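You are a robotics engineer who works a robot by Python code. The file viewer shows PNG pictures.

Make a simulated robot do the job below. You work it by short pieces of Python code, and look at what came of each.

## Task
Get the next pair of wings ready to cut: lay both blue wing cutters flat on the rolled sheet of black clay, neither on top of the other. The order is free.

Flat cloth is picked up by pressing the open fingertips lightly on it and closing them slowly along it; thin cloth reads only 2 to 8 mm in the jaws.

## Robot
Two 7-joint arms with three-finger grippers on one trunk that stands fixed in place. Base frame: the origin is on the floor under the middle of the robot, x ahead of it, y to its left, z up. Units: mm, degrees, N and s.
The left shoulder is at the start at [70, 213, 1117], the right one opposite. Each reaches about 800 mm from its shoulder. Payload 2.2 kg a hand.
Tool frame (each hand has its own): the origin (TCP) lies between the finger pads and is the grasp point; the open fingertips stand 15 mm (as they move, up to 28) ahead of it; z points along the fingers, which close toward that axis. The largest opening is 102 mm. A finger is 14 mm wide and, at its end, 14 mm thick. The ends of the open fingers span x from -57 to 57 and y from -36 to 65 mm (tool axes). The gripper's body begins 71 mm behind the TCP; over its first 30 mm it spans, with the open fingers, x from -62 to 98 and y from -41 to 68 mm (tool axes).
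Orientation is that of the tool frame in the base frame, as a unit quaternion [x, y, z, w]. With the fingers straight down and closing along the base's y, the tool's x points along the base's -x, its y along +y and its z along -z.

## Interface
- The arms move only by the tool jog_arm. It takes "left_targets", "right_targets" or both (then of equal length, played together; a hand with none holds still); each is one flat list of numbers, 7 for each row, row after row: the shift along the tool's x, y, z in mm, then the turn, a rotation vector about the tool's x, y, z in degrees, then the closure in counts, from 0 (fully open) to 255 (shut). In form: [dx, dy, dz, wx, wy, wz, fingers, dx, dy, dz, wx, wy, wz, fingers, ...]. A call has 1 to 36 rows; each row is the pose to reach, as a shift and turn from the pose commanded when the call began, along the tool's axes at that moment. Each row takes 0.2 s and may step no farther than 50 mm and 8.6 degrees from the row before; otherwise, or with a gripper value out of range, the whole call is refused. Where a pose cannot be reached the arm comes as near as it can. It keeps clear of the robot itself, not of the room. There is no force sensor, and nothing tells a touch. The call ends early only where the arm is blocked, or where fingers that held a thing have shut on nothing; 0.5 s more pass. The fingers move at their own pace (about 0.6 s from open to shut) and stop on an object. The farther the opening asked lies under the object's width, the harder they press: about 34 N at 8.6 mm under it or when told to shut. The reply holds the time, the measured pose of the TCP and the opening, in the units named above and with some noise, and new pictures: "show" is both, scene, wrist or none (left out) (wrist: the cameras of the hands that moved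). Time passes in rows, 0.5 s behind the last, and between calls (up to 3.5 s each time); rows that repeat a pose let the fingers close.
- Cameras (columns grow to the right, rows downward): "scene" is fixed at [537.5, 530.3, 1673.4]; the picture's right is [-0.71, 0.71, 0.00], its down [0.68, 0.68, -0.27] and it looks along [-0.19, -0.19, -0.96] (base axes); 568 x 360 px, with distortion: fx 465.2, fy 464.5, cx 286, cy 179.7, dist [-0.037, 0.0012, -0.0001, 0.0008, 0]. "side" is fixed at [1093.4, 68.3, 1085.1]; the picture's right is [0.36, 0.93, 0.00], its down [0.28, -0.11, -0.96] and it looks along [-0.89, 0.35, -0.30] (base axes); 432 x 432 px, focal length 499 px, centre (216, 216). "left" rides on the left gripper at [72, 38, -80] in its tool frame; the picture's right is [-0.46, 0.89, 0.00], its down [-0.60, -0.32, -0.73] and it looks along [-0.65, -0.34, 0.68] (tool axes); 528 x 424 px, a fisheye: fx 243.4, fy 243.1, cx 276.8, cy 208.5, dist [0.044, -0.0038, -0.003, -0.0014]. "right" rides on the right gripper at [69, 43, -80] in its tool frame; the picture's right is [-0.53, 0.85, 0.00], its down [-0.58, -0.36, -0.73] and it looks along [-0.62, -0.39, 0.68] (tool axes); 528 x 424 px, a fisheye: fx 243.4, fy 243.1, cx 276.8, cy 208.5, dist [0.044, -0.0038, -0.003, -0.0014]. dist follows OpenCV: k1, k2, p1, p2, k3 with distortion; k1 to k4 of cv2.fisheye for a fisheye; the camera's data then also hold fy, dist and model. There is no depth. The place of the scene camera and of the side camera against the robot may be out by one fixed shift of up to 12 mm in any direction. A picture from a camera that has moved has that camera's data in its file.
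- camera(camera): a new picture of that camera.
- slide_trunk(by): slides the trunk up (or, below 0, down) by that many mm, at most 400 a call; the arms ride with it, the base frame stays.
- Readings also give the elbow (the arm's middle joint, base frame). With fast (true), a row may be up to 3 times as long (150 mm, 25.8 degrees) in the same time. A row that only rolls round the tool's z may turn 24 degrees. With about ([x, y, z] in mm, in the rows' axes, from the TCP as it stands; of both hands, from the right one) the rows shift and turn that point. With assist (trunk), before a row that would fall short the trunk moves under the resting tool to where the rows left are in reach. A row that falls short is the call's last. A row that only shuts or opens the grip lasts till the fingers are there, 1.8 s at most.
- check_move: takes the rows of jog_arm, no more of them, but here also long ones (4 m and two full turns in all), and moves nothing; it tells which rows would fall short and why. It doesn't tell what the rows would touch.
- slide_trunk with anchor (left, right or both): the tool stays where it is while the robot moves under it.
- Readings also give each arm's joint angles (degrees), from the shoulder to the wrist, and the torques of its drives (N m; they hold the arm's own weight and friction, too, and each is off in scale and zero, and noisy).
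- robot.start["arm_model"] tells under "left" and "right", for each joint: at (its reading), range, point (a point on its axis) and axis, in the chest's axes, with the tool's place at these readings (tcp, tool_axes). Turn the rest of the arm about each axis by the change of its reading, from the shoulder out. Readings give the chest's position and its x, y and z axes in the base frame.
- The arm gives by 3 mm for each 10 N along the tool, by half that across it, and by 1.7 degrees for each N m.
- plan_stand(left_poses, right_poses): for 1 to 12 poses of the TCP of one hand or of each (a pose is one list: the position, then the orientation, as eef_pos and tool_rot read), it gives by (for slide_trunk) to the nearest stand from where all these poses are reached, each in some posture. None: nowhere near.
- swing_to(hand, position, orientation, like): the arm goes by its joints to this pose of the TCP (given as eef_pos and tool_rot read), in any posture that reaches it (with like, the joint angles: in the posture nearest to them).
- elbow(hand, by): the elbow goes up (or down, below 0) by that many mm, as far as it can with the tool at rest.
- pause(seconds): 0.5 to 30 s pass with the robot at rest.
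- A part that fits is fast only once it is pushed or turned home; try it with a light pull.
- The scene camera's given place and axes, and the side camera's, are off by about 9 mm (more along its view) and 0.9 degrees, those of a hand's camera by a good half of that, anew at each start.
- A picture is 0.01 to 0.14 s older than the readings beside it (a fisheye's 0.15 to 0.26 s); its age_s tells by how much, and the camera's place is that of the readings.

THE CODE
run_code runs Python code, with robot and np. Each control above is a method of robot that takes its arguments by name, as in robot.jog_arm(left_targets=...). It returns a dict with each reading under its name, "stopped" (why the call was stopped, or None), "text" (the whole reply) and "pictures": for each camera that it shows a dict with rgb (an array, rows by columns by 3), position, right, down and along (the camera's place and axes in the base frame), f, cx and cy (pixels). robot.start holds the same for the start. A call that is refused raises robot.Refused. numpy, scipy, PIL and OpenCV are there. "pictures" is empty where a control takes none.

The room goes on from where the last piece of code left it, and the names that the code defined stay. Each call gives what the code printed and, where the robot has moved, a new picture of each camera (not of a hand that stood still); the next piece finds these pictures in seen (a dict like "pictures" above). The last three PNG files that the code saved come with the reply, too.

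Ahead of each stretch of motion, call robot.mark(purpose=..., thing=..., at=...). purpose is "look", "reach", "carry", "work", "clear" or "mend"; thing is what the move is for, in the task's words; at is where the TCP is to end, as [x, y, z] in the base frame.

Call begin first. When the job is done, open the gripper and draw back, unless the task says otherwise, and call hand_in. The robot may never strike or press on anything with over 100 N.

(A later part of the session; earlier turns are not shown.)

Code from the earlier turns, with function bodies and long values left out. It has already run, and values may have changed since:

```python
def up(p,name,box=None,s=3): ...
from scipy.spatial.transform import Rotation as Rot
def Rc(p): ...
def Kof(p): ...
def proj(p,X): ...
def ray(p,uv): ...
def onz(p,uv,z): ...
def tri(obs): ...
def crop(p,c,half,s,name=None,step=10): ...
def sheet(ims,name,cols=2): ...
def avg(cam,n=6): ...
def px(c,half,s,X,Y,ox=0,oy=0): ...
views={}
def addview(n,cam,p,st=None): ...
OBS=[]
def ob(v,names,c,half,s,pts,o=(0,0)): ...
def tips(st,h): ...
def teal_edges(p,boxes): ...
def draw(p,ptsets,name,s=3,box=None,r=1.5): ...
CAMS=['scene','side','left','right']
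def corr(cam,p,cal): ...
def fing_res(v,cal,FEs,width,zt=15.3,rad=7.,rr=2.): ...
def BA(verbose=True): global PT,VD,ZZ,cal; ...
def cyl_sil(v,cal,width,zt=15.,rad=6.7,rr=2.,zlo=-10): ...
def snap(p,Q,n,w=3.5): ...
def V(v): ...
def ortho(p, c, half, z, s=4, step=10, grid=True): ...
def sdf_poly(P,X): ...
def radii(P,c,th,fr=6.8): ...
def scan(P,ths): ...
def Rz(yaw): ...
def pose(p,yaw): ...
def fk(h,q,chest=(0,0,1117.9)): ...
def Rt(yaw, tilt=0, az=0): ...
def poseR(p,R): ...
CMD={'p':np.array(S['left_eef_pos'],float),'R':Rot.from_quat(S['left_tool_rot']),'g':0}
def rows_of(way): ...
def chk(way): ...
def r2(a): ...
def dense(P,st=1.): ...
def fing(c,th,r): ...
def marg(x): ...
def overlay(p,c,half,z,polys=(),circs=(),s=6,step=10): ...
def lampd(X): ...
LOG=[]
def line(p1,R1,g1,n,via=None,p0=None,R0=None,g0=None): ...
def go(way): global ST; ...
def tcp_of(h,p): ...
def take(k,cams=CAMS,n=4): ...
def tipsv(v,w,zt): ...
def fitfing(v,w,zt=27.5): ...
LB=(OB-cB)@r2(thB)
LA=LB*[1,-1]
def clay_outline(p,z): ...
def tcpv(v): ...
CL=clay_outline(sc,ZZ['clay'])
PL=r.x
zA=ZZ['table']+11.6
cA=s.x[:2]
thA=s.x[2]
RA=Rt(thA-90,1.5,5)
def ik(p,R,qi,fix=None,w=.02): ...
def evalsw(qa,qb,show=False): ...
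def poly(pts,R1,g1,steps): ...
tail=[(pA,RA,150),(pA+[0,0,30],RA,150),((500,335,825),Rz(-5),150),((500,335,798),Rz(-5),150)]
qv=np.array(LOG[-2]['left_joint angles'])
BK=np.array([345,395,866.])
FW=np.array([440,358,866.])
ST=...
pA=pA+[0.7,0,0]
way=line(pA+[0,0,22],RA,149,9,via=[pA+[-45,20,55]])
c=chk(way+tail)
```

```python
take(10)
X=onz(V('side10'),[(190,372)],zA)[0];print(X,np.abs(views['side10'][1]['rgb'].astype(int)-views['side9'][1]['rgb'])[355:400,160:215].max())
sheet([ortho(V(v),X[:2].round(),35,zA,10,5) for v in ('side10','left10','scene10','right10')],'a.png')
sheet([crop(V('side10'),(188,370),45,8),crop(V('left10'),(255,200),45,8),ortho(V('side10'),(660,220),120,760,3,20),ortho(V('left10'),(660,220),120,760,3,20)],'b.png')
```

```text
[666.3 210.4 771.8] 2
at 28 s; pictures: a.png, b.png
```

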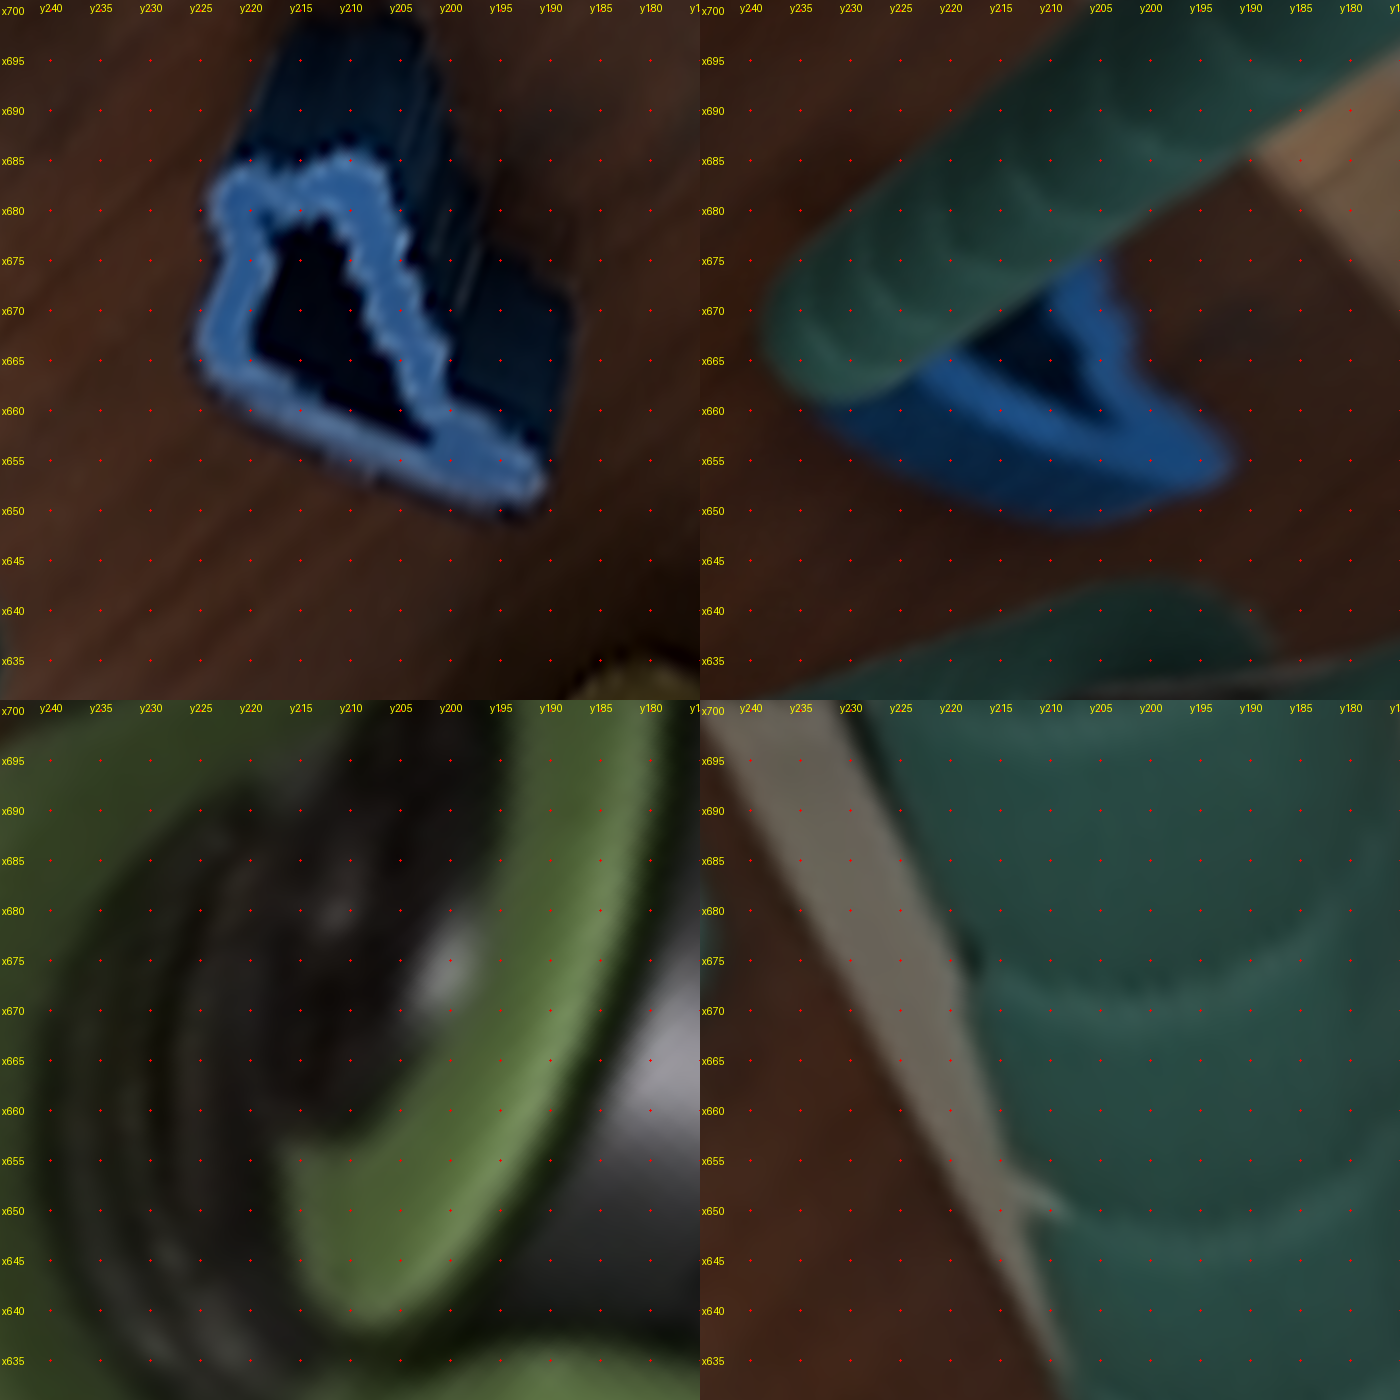

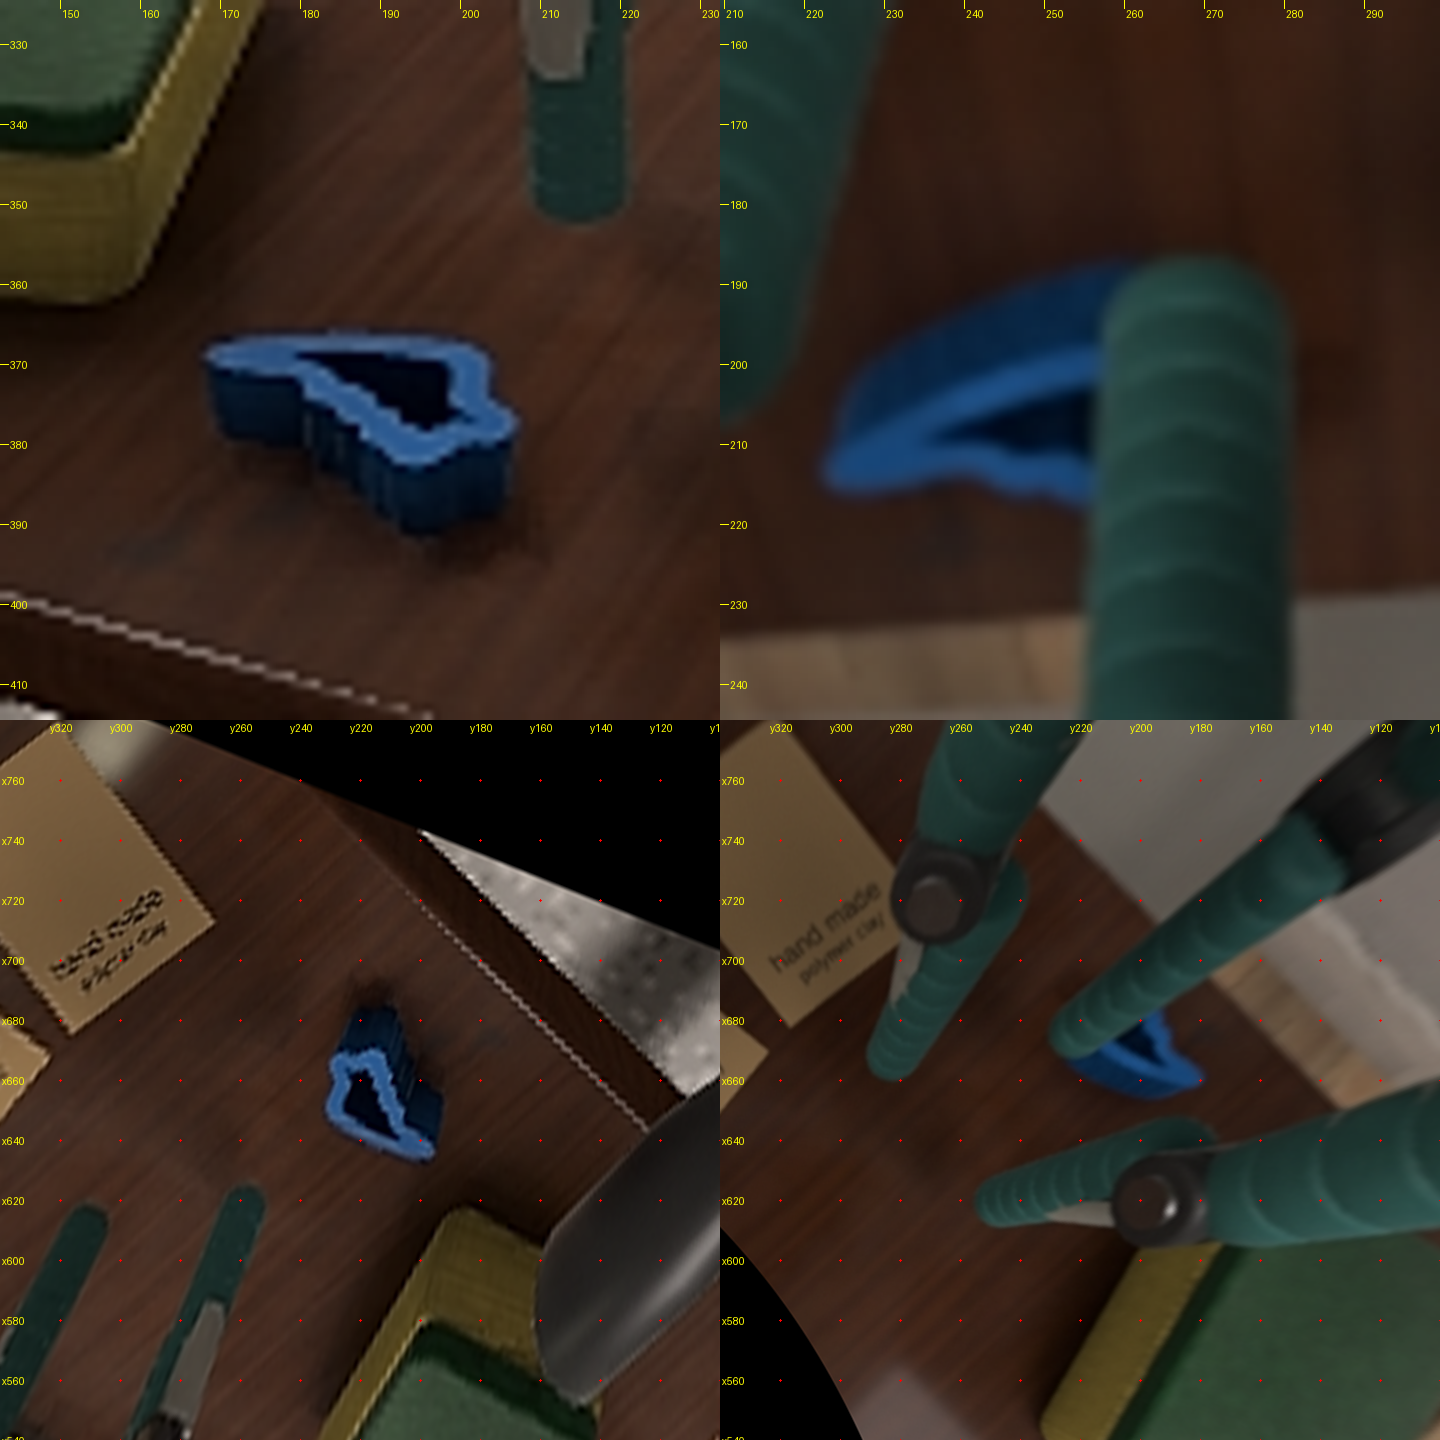

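```python
ob('left9',['b1','b4','a2','a3','a4'],(405,100),90,4,[(937,1057),(1391,1039),(932,1118),(1343,1185),(1218,1425)],(720,720))
for n,q in {'t1':(359,162),'t4':(924,88),'b2':(1152,249),'b3':(1456,268),'b4':(1391,464),'b1':(1125,477),'a2':(1117,508),'a3':(1352,540),'a4':(1265,667)}.items(): OBS.append(('left8',n,np.array(q)/3-.5))
BA(False);print('tcp',tcpv('left9'),CMD['p'])
sc,si,le,ri=[V(k+'0') for k in CAMS];zA=ZZ['table']+11.6
cA=np.array([666.3,213.3]);thA=69.
sheet([overlay(V(v),cA,35,zA,[LA@r2(thA).T+cA],fing(cA,thA,27),10,5) for v in ('side10','left9')],'a.png')
for t in (4,4.5,5,5.5,6):
    R=Rt(thA-90,t,0);p=np.r_[cA,zA-8]-R.apply([0,0,27.8])
    print(t,p,ik(p,R,np.array(ST['left_joint angles'])),chk([(p+[0,0,22],R,150),(p,R,150),(p+[-10,0,40],R,150),((500,335,825),Rz(-5),150),((500,335,798),Rz(-5),150)])['text'])
RA=Rt(thA-90,5.3,0);pA=np.r_[cA,zA-8]-RA.apply([0,0,27.8])
way=line(pA+[0,0,20],RA,149,5,via=[(CMD['p']+pA)/2+[0,0,17]])
c=chk(way+[(pA,RA,149)]);print(c['text'])
if 'every row is in reach' in c['text']:
    robot.mark(purpose='reach',thing='second blue wing cutter, at its new place',at=pA.tolist())
    go(way);take(11);print(views['left11'][2])
    sheet([overlay(V(v),cA,35,zA,[LA@r2(thA).T+cA],(),10,5) for v in ('side11','left11')],'b.png')
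```

```text
scene0 rms 0.45 max 1.84 left0
side0 rms 0.26 max 0.69 left0
left0 rms 0.33 max 1.05 t2
right0 rms 0.25 max 0.94 t1
side1 rms 0.56 max 1.01 r1_1
left1 rms 0.32 max 0.68 t4
right1 rms 0.17 max 0.43 b4
left5 rms 0.33 max 1.1 t1
left8 rms 0.18 max 0.46 a4
left9 rms 0.14 max 0.24 a4
left finger rms 0.31
right finger rms 0.21
{'scene': [-9.55, 9.34, 10.2, 0.3, 0.09, 0.14], 'side': [2.08, 0.32, -6.61, 0.01, -0.32, -0.22], 'left': [2.84, 4.21, 3.18, 0.12, -0.13, -0.06], 'right': [-1.86, 0.49, -3.64, 0.27, -0.22, -0.23]}
{'Btop': np.float64(779.4944721648787), 'clay': np.float64(767.0968294995664), 'table': np.float64(760.3291440213612), 'tile': np.float64(765.7693063468104)} {'Btop': np.float64(0.9567141517011627), 'clay': np.float64(0.7825681163592852), 'table': np.float64(0.9215834657560039), 'tile': np.float64(0.7995535785931788)} [ 16.4   7.  104.4]
tcp [640.2 264.7 812.9] [641.8 265.5 812.9]
4 [664.4 213.3 791.7] (array([ 87.4,  11.4, -73.4,  24.6,  73.4, -90.4,  -8.8]), np.float64(0.013203700188435608)) every row is in reach
4.5 [664.1 213.3 791.6] (array([ 87. ,  12.8, -73.3,  27.8,  73.3, -90.4,  -7.2]), np.float64(0.007274640723590076)) every row is in reach
5 [663.9 213.3 791.6] (array([ 86.6,  14.1, -73.2,  30.5,  73.2, -90.3,  -5.8]), np.float64(0.003812324681153629)) every row is in reach
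5.5 [663.6 213.3 791.6] (array([ 86.2,  15.1, -73.1,  32.8,  73. , -90.1,  -4.7]), np.float64(0.001942012122867709)) every row is in reach
6 [663.4 213.3 791.6] (array([ 85.9,  16.1, -73. ,  34.9,  72.9, -90. ,  -3.6]), np.float64(0.0009061627617092141)) every row is in reach
every row is in reach
clock: 28.9
left_eef_pos: [663.2, 212.0, 811.6]
left_tool_rot: [0.184, 0.982, 0.009, 0.046]
left_grip_width: 39.7
left_joint angles: [88.1, 14.2, -71.9, 31.0, 72.5, -92.2, -5.9]
left_joint torques: [19.39, 0.37, 3.98, 1.76, -0.11, 0.2, 0.04]
left_elbow: [368.0, 260.2, 996.2]
right_eef_pos: [475.3, 91.3, 940.3]
right_tool_rot: [0.001, 1.0, 0.0, 0.0]
right_grip_width: 99.6
right_joint angles: [104.7, -6.8, -78.9, 60.2, -81.7, 105.1, -110.4]
right_joint torques: [16.15, 4.31, 5.1, -1.22, 0.13, -0.02, 0.0]
right_elbow: [358.6, -151.6, 1078.1]
left joints allow a turn about the tool's z of: [160.0, -180.0]
trunk travel left (down, up): [-535.0, 405.0]
chest position: [0.4, -0.8, 998.1]
chest axes: [[1.0, 0.0, 0.0], [0.0, 1.0, 0.0], [0.0, 0.0, 1.0]]
stopped None cmd [663.7 213.3 811.6] rot err [0.06, -0.07, -0.22]
[663.  213.  812.2]
at 29 s; pictures: scene, left, side, a.png, b.png
```

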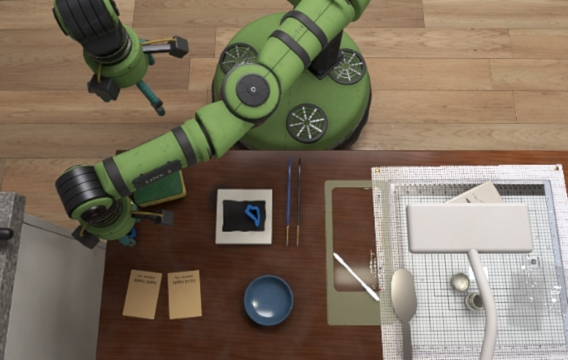

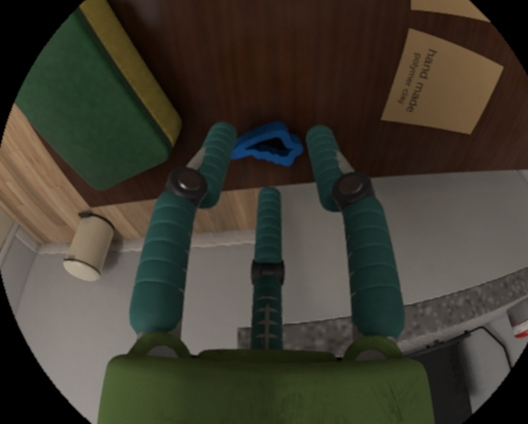

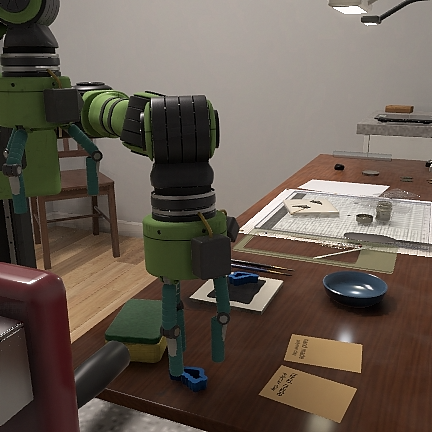

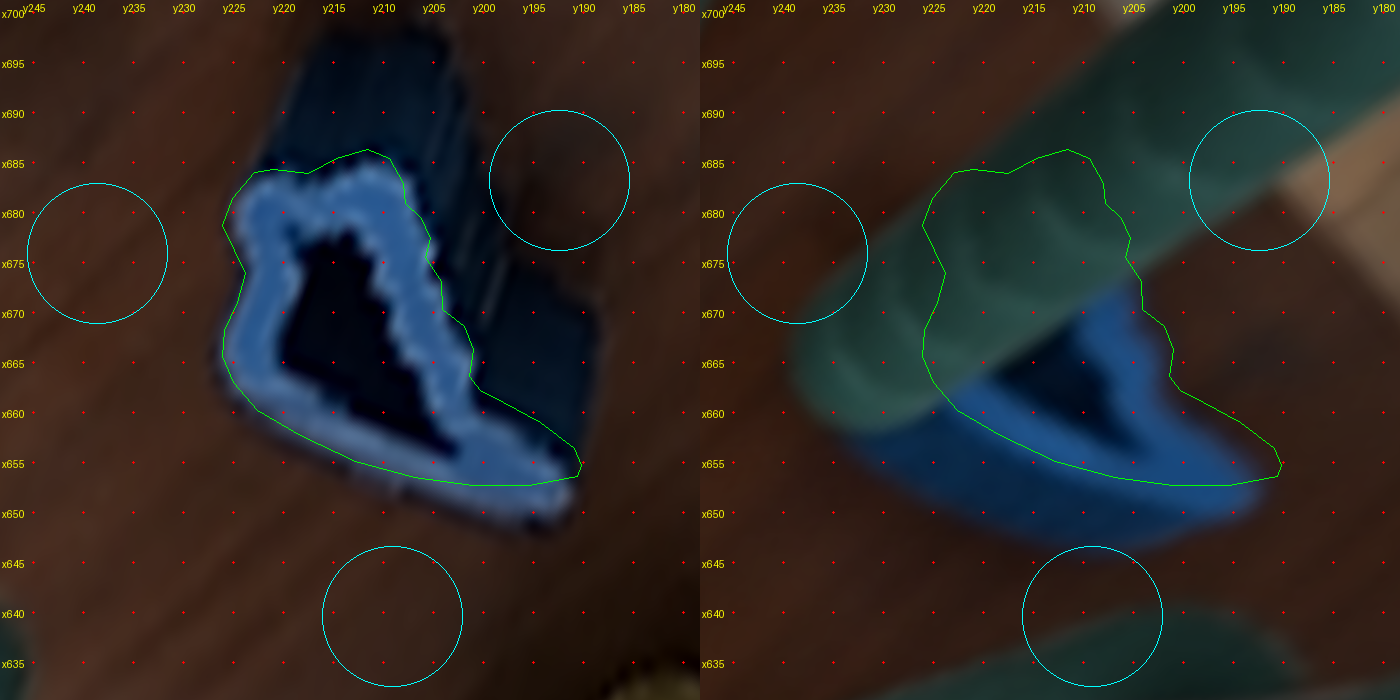

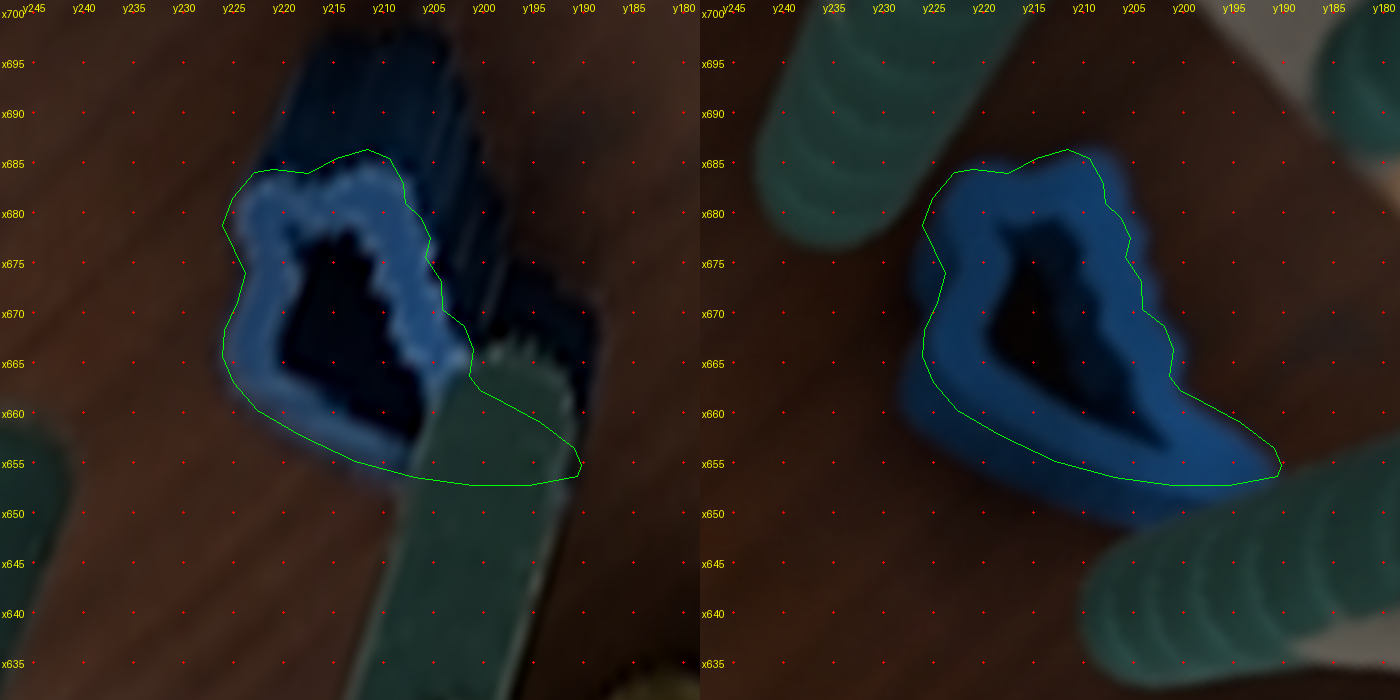

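```python
ff=fitfing('left11',42,28);print(ff, fitfing('left2',40,28))
def rings(v,w,zt):
    t=np.linspace(0,2*np.pi,30);R=views[v][3]
    return np.vstack([c+np.c_[6*np.cos(t),6*np.sin(t),0*t]@R.T for c in tipsv(v,w,zt)])
s=V('side11');Dh=dense(LA@r2(65.5).T+cA+[0,-.7],.7);Dh=np.c_[Dh,np.full(len(Dh),zA)]
def bright(p): q=dict(p);q['rgb']=np.clip(p['rgb']*2.,0,255).astype(np.uint8);return q
sheet([draw(bright(p),[proj(p,rings('left11',ff[0],ff[1])),proj(p,Dh)],None,k,b,1) for p,k,b in ((s,11,(155,330,235,400)),(V('left11'),8,(215,100,325,195)),(V('right11'),10,(380,110,465,185)))],'a.png')
```

```text
(np.float64(42.93592775671967), np.float64(30.31493952639031), np.float64(0.353987895348143)) (np.float64(40.47976855220045), np.float64(29.902265928497982), np.float64(0.4379145249194526))
at 29 s; pictures: a.png
```

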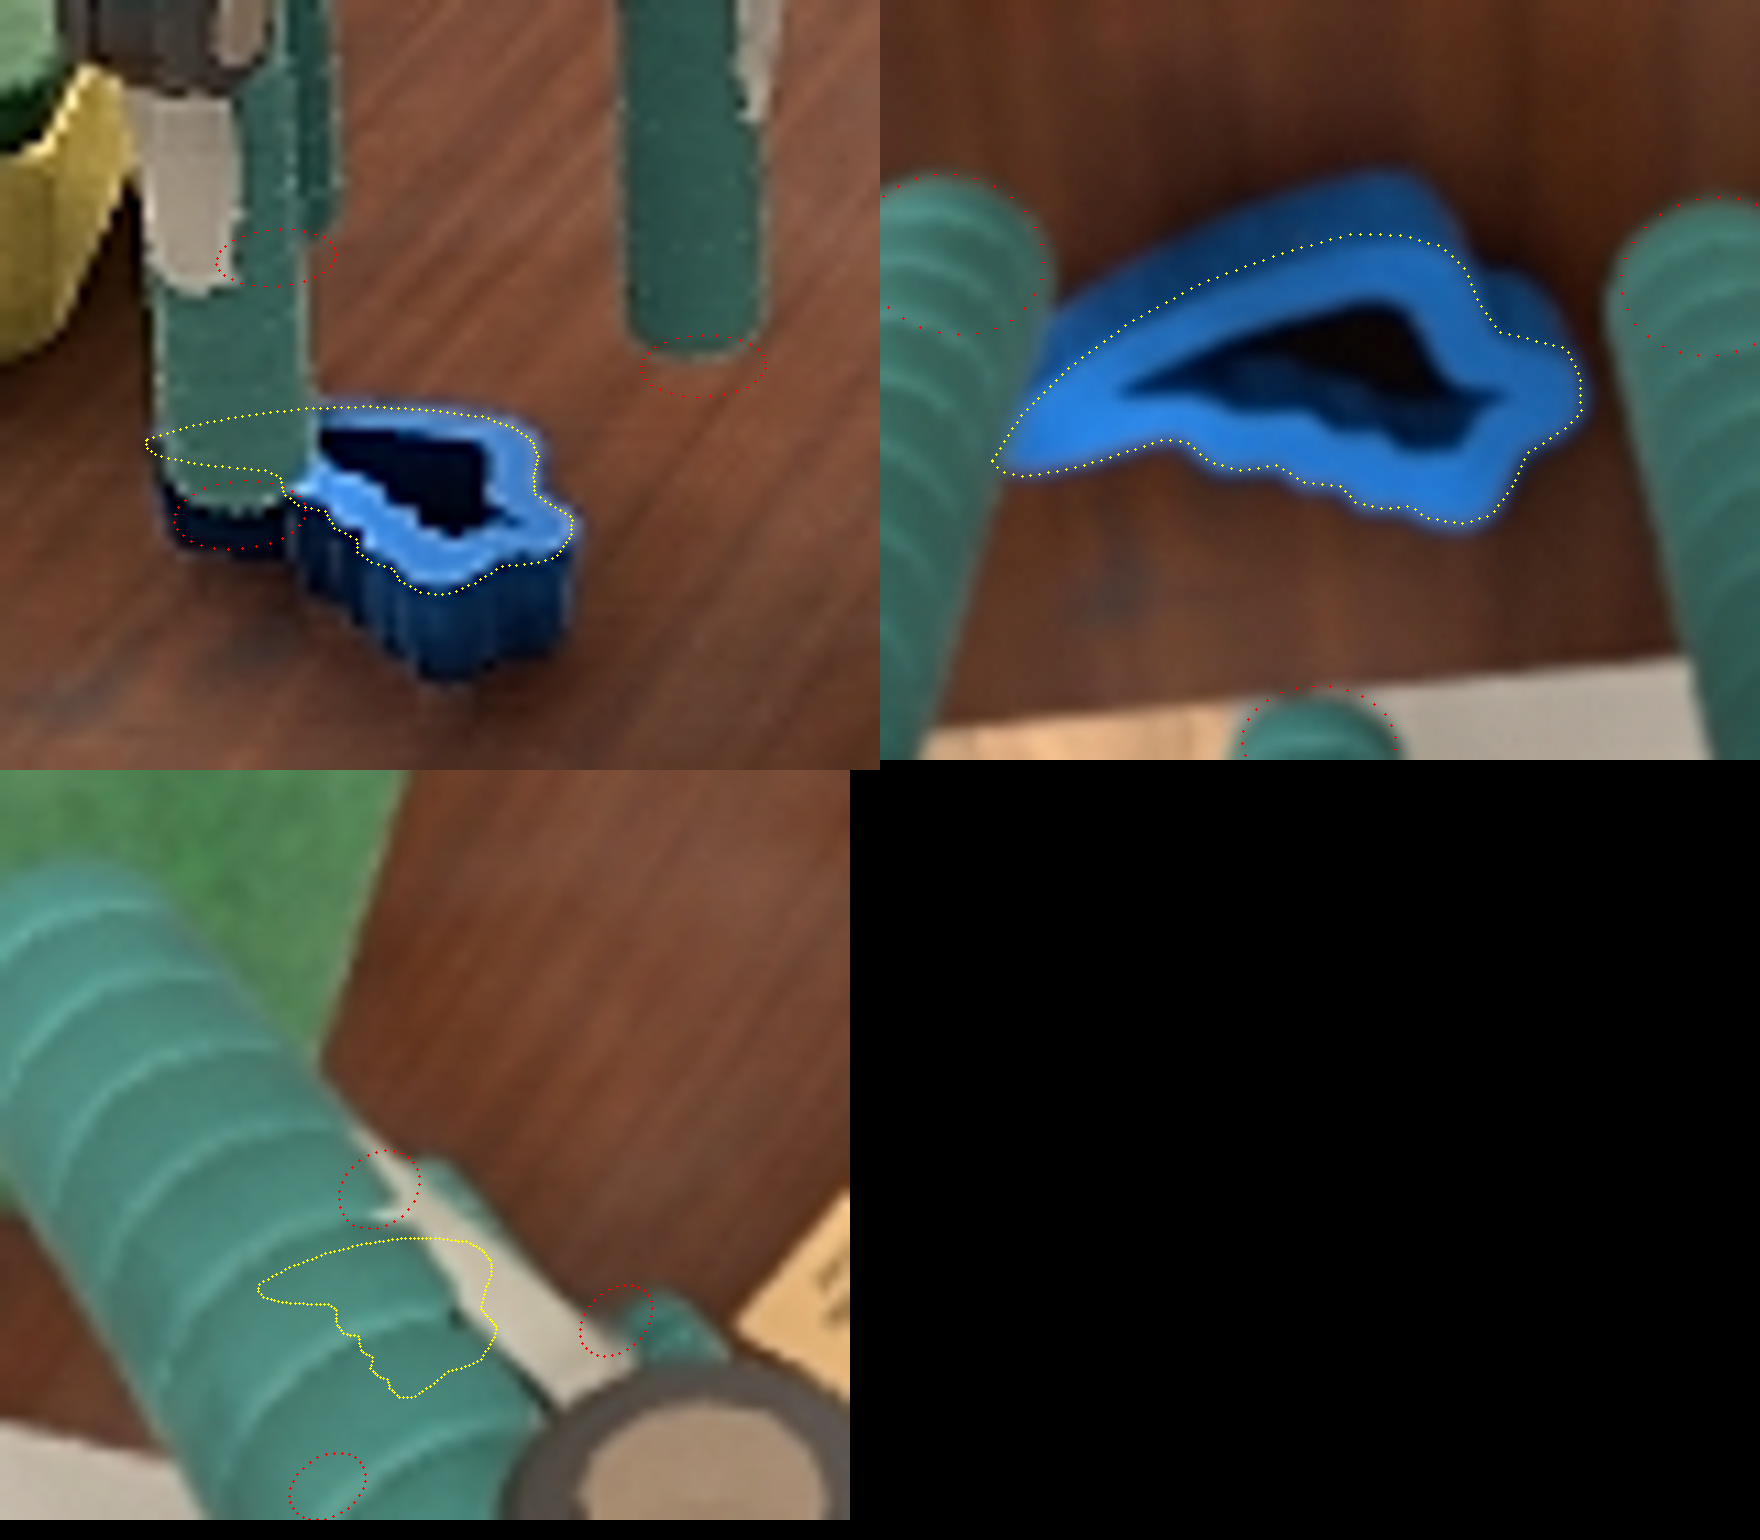

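```python
thA=66.;RA=Rt(thA-90,5.3,0);pA=np.array([664.1,212.8,790.9])
robot.mark(purpose='reach',thing='second blue wing cutter',at=pA.tolist())
go(line(pA,RA,160,4)+[(pA,RA,172),(pA,RA,190),(pA,RA,207),(pA,RA,220)])
take(12,['left','side'],3)
if 17<ST['left_grip_width']<26 and ST['stopped'] is None:
    robot.mark(purpose='carry',thing='second blue wing cutter, to the sheet of black clay',at=[499.7,334.8,798])
    go(line(pA+[-8,5,32],RA,220,4));take(13,['left','side','right'],3)
    sheet([crop(bright(V('left12')),(272,157),60,6),crop(bright(V('left13')),(272,157),60,6),crop(bright(V('side12')),(190,370),36,10),crop(bright(V('side13')),(190,340),36,10)],'a.png')
```

```text
clock: 31.9
left_eef_pos: [663.9, 213.2, 790.7]
left_tool_rot: [0.207, 0.977, 0.01, 0.047]
left_grip_width: 20.9
left_joint angles: [86.0, 14.1, -72.0, 31.1, 71.8, -90.2, -8.4]
left_joint torques: [19.83, 0.28, 3.58, 1.49, -0.09, 0.08, -0.05]
left_elbow: [366.0, 259.9, 986.2]
right_eef_pos: [475.4, 91.3, 940.3]
right_tool_rot: [0.001, 1.0, 0.0, 0.0]
right_grip_width: 99.6
right_joint angles: [104.7, -6.8, -78.9, 60.2, -81.7, 105.1, -110.4]
right_joint torques: [16.24, 3.14, 4.49, -1.52, 0.03, -0.07, 0.01]
right_elbow: [358.6, -151.6, 1078.1]
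left joints allow a turn about the tool's z of: [160.0, -180.0]
trunk travel left (down, up): [-535.0, 405.0]
chest position: [0.4, -0.8, 998.1]
chest axes: [[1.0, 0.0, 0.0], [0.0, 1.0, 0.0], [0.0, 0.0, 1.0]]
stopped None cmd [664.1 212.8 790.9] rot err [-0.0, -0.21, 0.07]
clock: 33.3
left_eef_pos: [656.0, 218.7, 823.2]
left_tool_rot: [0.207, 0.977, 0.008, 0.044]
left_grip_width: 20.9
left_joint angles: [88.7, 17.7, -73.5, 37.3, 74.7, -93.7, -5.8]
left_joint torques: [19.93, 0.25, 4.48, 1.17, -0.12, 0.05, -0.04]
left_elbow: [367.3, 279.9, 1000.6]
right_eef_pos: [475.4, 91.3, 940.1]
right_tool_rot: [0.001, 1.0, 0.0, 0.0]
right_grip_width: 99.6
right_joint angles: [104.5, -6.7, -79.0, 60.5, -81.8, 104.9, -110.3]
right_joint torques: [16.32, 3.36, 4.99, -1.6, 0.06, 0.03, -0.01]
right_elbow: [356.2, -150.4, 1078.8]
left joints allow a turn about the tool's z of: [160.0, -180.0]
trunk travel left (down, up): [-535.0, 405.0]
chest position: [0.3, 1.1, 998.7]
chest axes: [[1.0, 0.0, 0.0], [0.0, 1.0, 0.0], [0.0, 0.0, 1.0]]
stopped None cmd [656.1 217.8 822.9] rot err [-0.15, 0.17, 0.07]
at 33 s; pictures: scene, left, side, a.png
```

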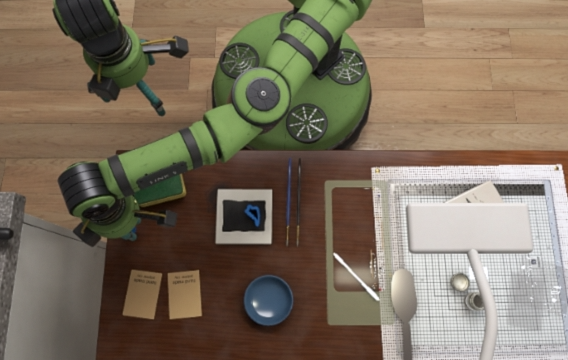

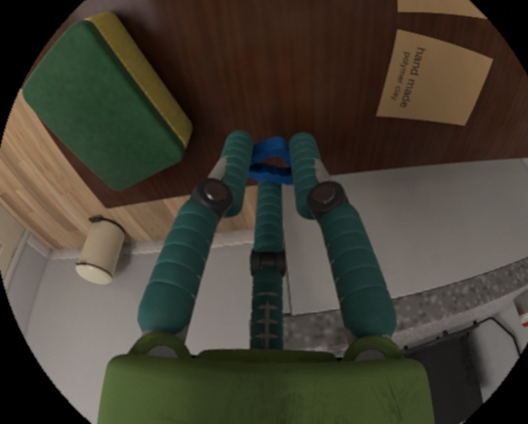

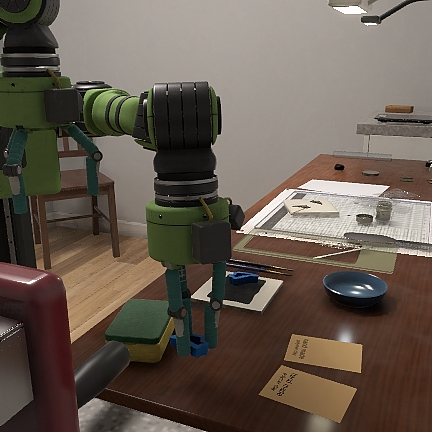

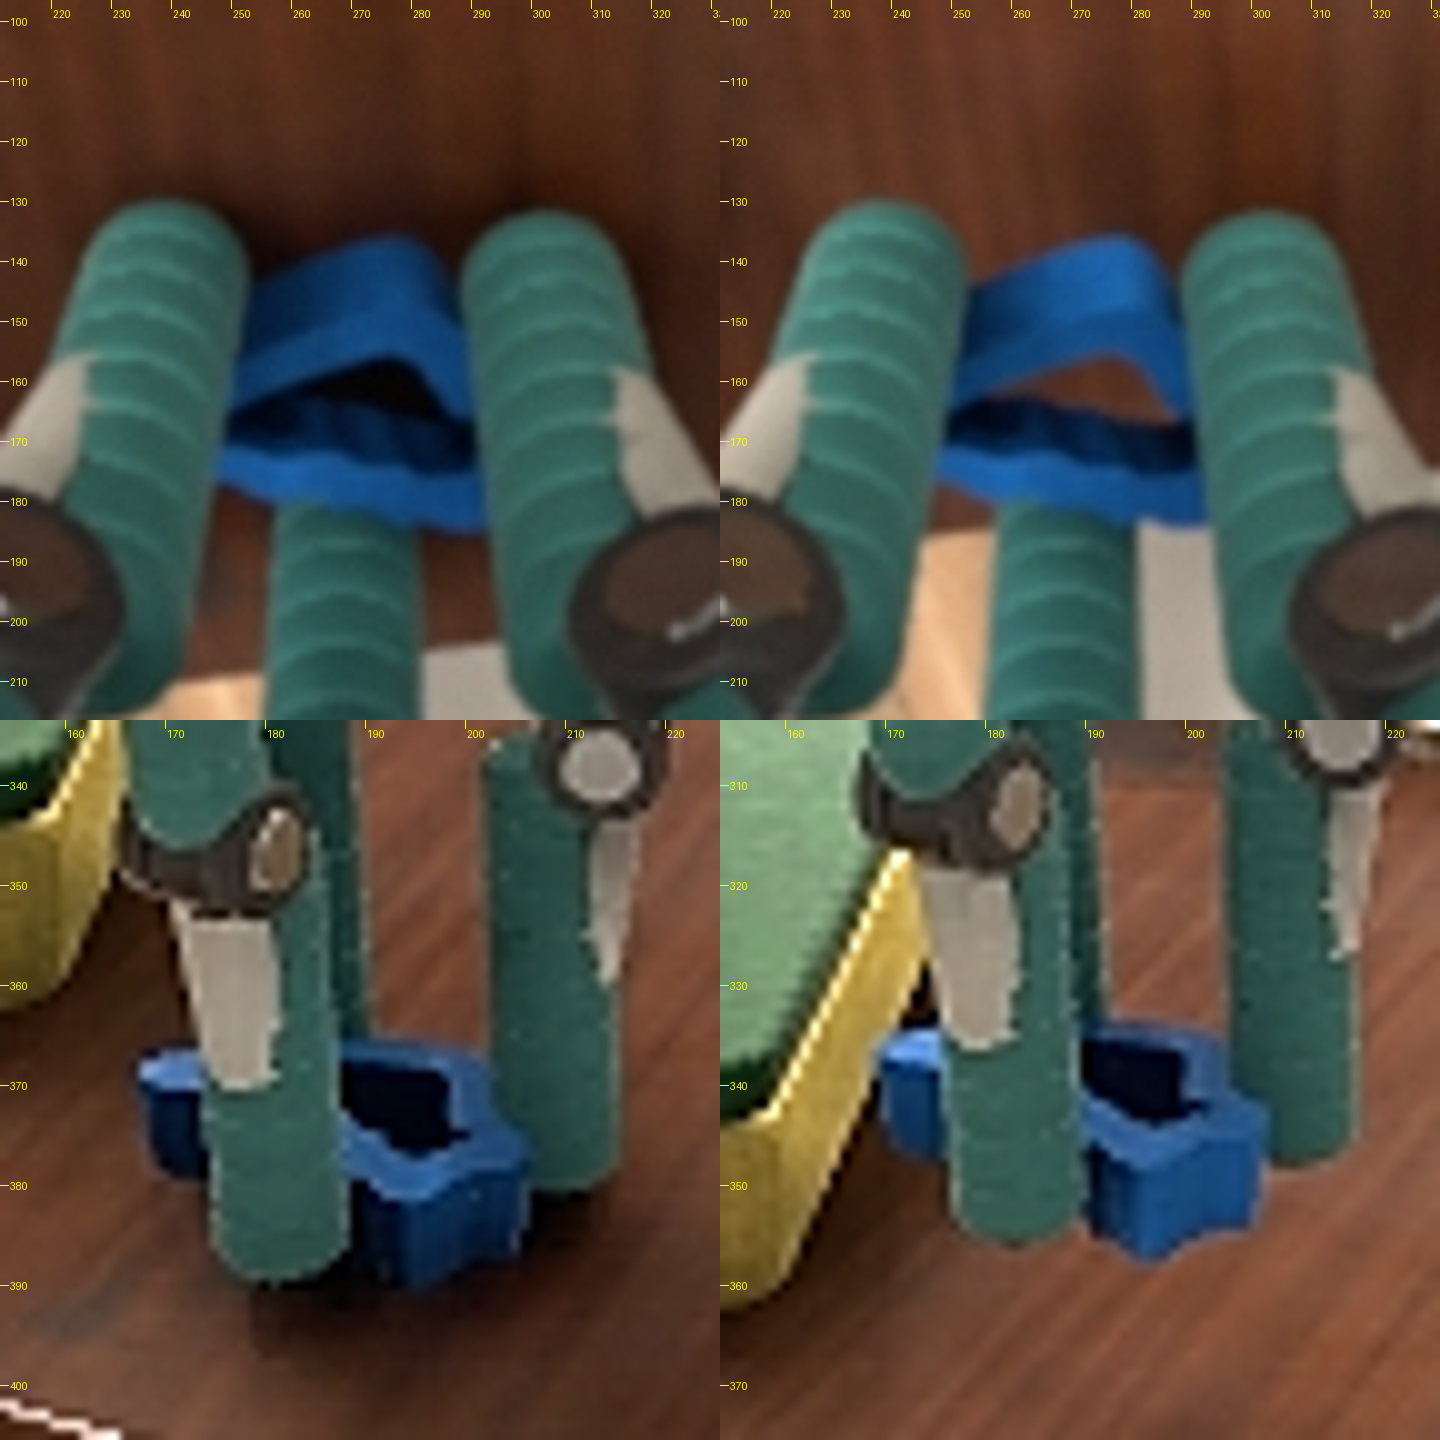

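```python
RP=Rt(-5,2,19);pP=np.array([498.6,334.6,797.8])
way=line(pP+[0,0,18],RP,220,9,via=[(590,268,840),pP+[8,-6,42]])
c=chk(way+[(pP,RP,220)]);print(c['text'])
if 'every row is in reach' in c['text']:
    robot.mark(purpose='carry',thing='second blue wing cutter, to the sheet of black clay',at=pP.tolist())
    go(way);take(14);print(views['left14'][2])
    PB=LB@r2(230.5).T+PL[3:5];PA=LA@r2(85).T+PL[:2]
    t,M=views['left14'][2:];ctr=t+M@[0,0,20.3];Dh=dense(LA@r2(85).T+ctr[:2],.7)
    p=V('side14')
    sheet([overlay(V('left14'),(488,347),60,767,[CL,PA],s=6),overlay(V('left14'),(488,347),60,779.2,[PB],s=6),
      draw(bright(p),[proj(p,np.c_[Dh,np.full(len(Dh),ctr[2]-z)]) for z in (0,11)],None,10,(200,245,272,315),1),
      draw(bright(V('right14')),[proj(V('right14'),np.c_[Dh,np.full(len(Dh),ctr[2]-z)]) for z in (0,11)],None,9,(440,0,520,70),1)],'a.png')
```

```text
every row is in reach
clock: 35.7
left_eef_pos: [497.2, 333.9, 816.1]
left_tool_rot: [0.043, 0.999, 0.005, 0.015]
left_grip_width: 20.9
left_joint angles: [79.9, 59.1, -70.0, 93.8, 84.0, -100.4, 28.0]
left_joint torques: [13.25, 1.75, 7.49, 0.1, -0.01, -0.1, -0.09]
left_elbow: [245.6, 461.2, 973.4]
right_eef_pos: [475.3, 91.3, 940.3]
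right_tool_rot: [0.001, 1.0, 0.0, 0.0]
right_grip_width: 99.6
right_joint angles: [104.8, -6.9, -78.8, 60.1, -81.6, 105.2, -110.4]
right_joint torques: [16.07, 4.02, 4.58, -1.24, 0.12, -0.02, 0.06]
right_elbow: [355.4, -149.2, 1079.9]
left joints allow a turn about the tool's z of: [200.0, -140.0]
trunk travel left (down, up): [-535.0, 405.0]
chest position: [0.3, -0.2, 996.1]
chest axes: [[1.0, 0.0, 0.0], [0.0, 1.0, 0.0], [0.0, 0.0, 1.0]]
stopped None cmd [498.6 334.6 815.8] rot err [-0.15, 0.15, 0.07]
[497.7 334.5 815.9]
at 36 s; pictures: scene, left, side, a.png
```

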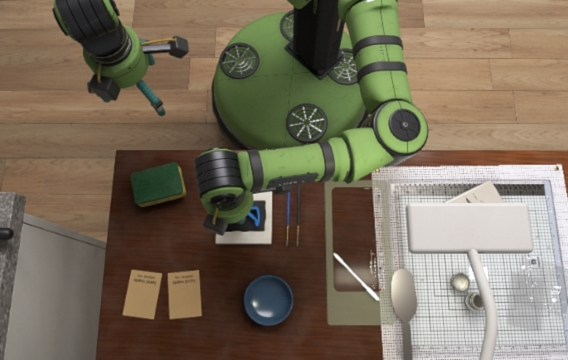

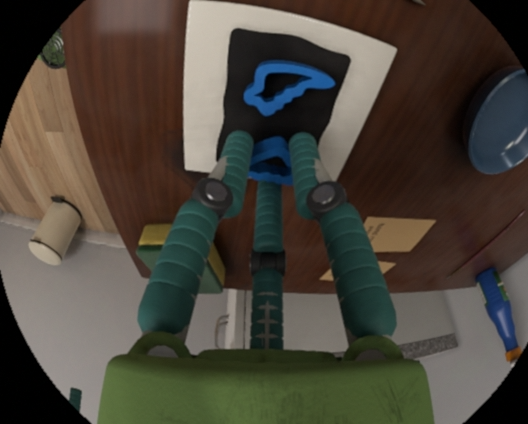

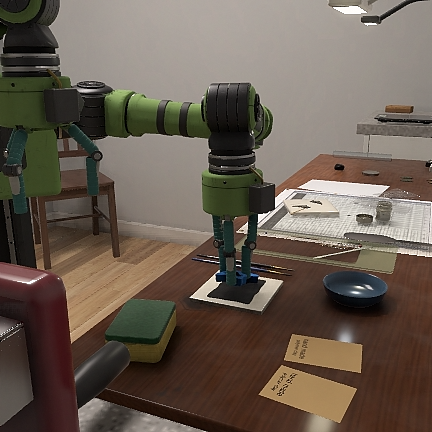

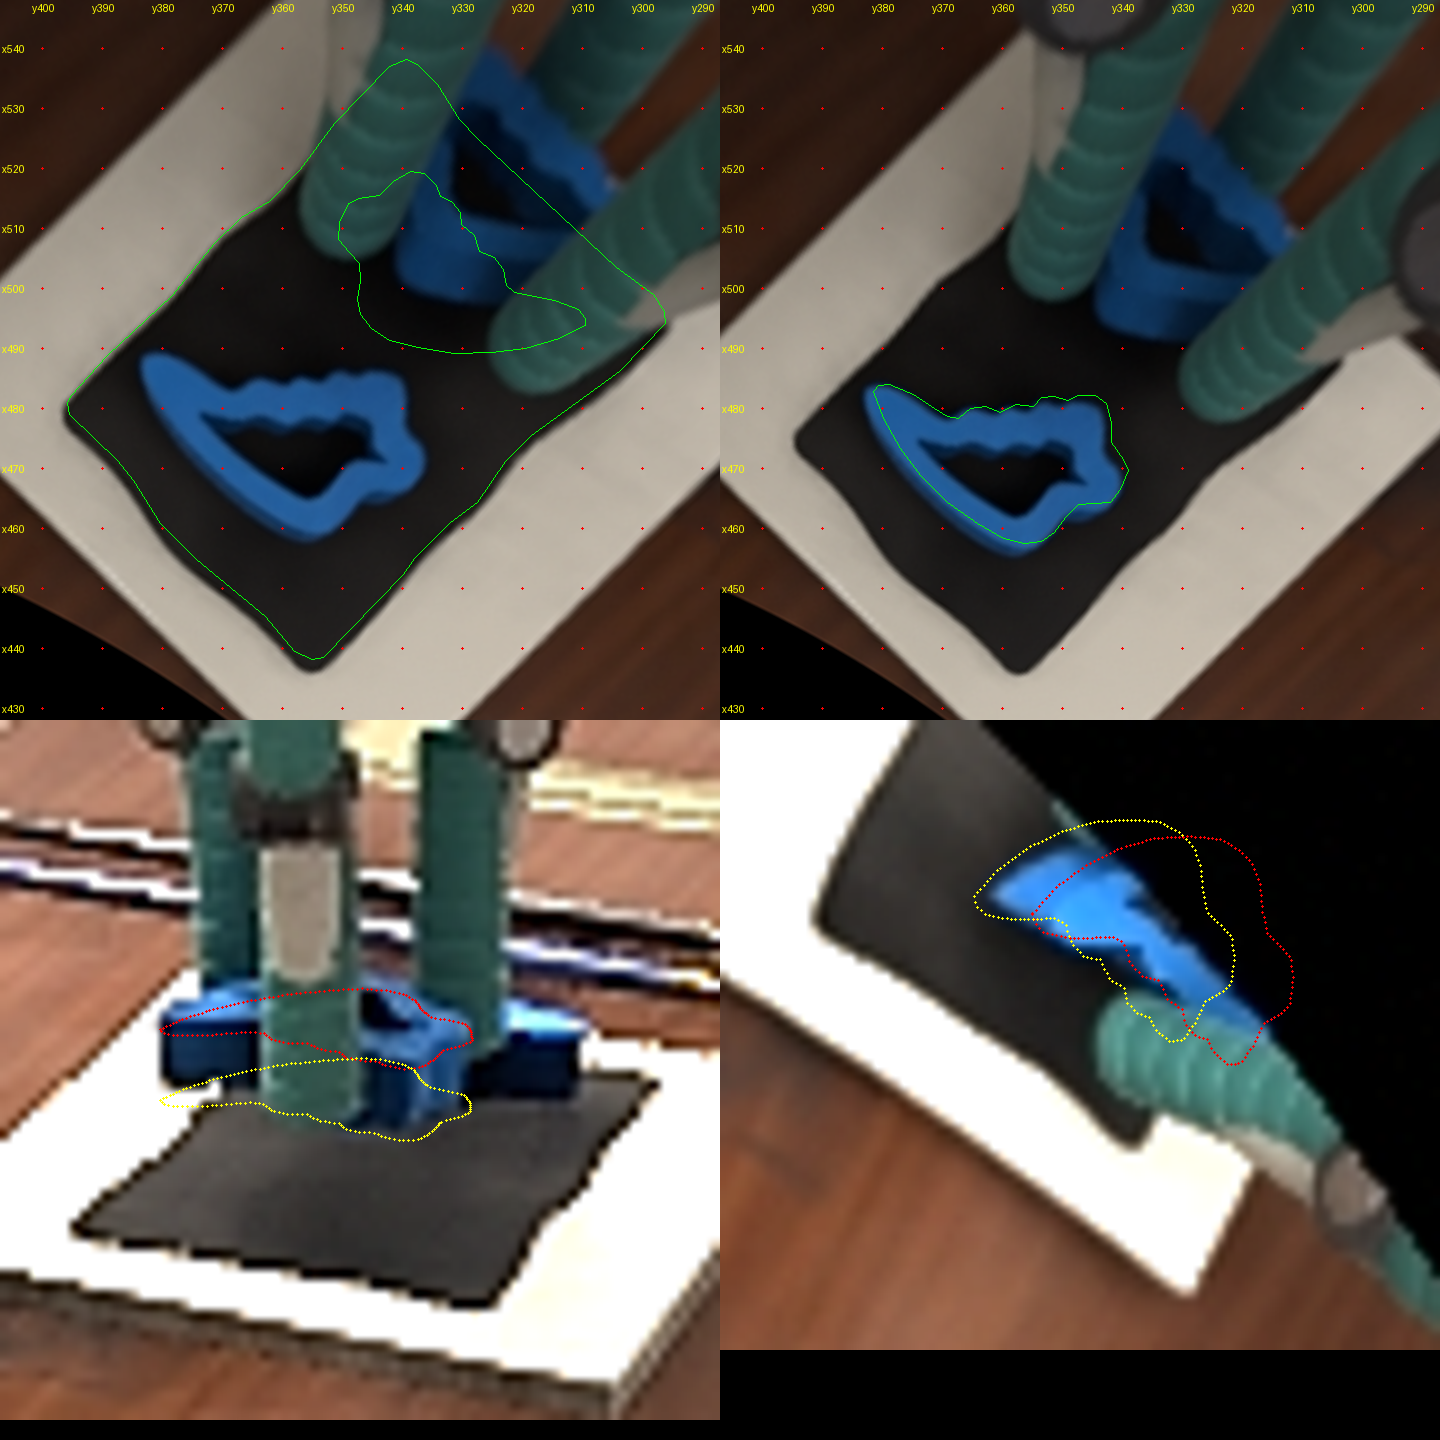

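```python
pP=np.array([498.7,334.8,797.5])
robot.mark(purpose='carry',thing='second blue wing cutter, onto the sheet of black clay',at=pP.tolist())
go(line(pP,RP,220,4))
END=np.array([390,345,885.])
if ST['stopped'] is None and np.linalg.norm(np.array(ST['left_eef_pos'])-pP)<3.5:
    way=[(pP,RP,195),(pP,RP,172),(pP+[0,0,2],RP,170),(pP+[0,0,14],RP,170)]+line(END,RP,0,7,via=[pP+[-10,0,65]],p0=pP+[0,0,29],g0=172)
    c=chk(way);print(c['text'])
    if 'every row is in reach' in c['text']:
        robot.mark(purpose='clear',thing='both blue wing cutters on the clay',at=END.tolist())
        go(way);take(15)
        sheet([overlay(V('scene15'),(488,347),60,779.2,[PA,PB,CL],s=6),crop(V('side15'),(236,288),45,8),crop(V('right15'),(480,45),45,8),overlay(V('left15'),(488,347),60,779.2,[PA,PB],s=6)],'a.png')
```

```text
clock: 36.8
left_eef_pos: [498.0, 334.8, 798.8]
left_tool_rot: [0.043, 0.999, 0.005, 0.015]
left_grip_width: 20.9
left_joint angles: [78.0, 59.2, -70.4, 93.7, 82.9, -98.3, 27.7]
left_joint torques: [12.2, 2.25, 7.04, 0.22, -0.26, 0.13, -0.06]
left_elbow: [244.0, 458.3, 968.7]
right_eef_pos: [475.3, 91.2, 940.4]
right_tool_rot: [0.001, 1.0, 0.0, 0.0]
right_grip_width: 99.6
right_joint angles: [104.8, -6.9, -78.8, 60.1, -81.6, 105.2, -110.4]
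right_joint torques: [16.06, 3.31, 5.01, -1.48, 0.13, 0.03, 0.01]
right_elbow: [355.4, -149.2, 1079.9]
left joints allow a turn about the tool's z of: [200.0, -140.0]
trunk travel left (down, up): [-535.0, 405.0]
chest position: [0.2, -0.3, 996.2]
chest axes: [[1.0, 0.0, 0.0002], [0.0, 1.0, 0.0001], [-0.0002, -0.0001, 1.0]]
stopped None cmd [498.7 334.8 797.5] rot err [-0.15, 0.15, 0.07]
every row is in reach
clock: 39.7
left_eef_pos: [389.8, 345.0, 885.3]
left_tool_rot: [0.043, 0.999, 0.007, 0.016]
left_grip_width: 99.9
left_joint angles: [83.2, 75.2, -61.6, 117.0, 96.7, -109.2, 37.1]
left_joint torques: [8.71, 1.33, 6.77, -0.91, -0.01, -0.09, -0.02]
left_elbow: [173.5, 496.1, 1000.0]
right_eef_pos: [475.2, 91.4, 940.3]
right_tool_rot: [0.001, 1.0, 0.0, 0.0]
right_grip_width: 99.6
right_joint angles: [104.8, -6.9, -78.8, 60.0, -81.6, 105.2, -110.4]
right_joint torques: [16.34, 3.62, 4.82, -1.05, 0.05, 0.01, 0.02]
right_elbow: [355.4, -149.2, 1079.9]
left joints allow a turn about the tool's z of: [210.0, -130.0]
trunk travel left (down, up): [-535.0, 405.0]
chest position: [0.1, -0.2, 996.1]
chest axes: [[1.0, 0.0, 0.0002], [0.0, 1.0, 0.0], [-0.0002, 0.0, 1.0]]
stopped None cmd [390. 345. 885.] rot err [0.07, 0.02, 0.07]
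at 40 s; pictures: scene, left, side, a.png
```

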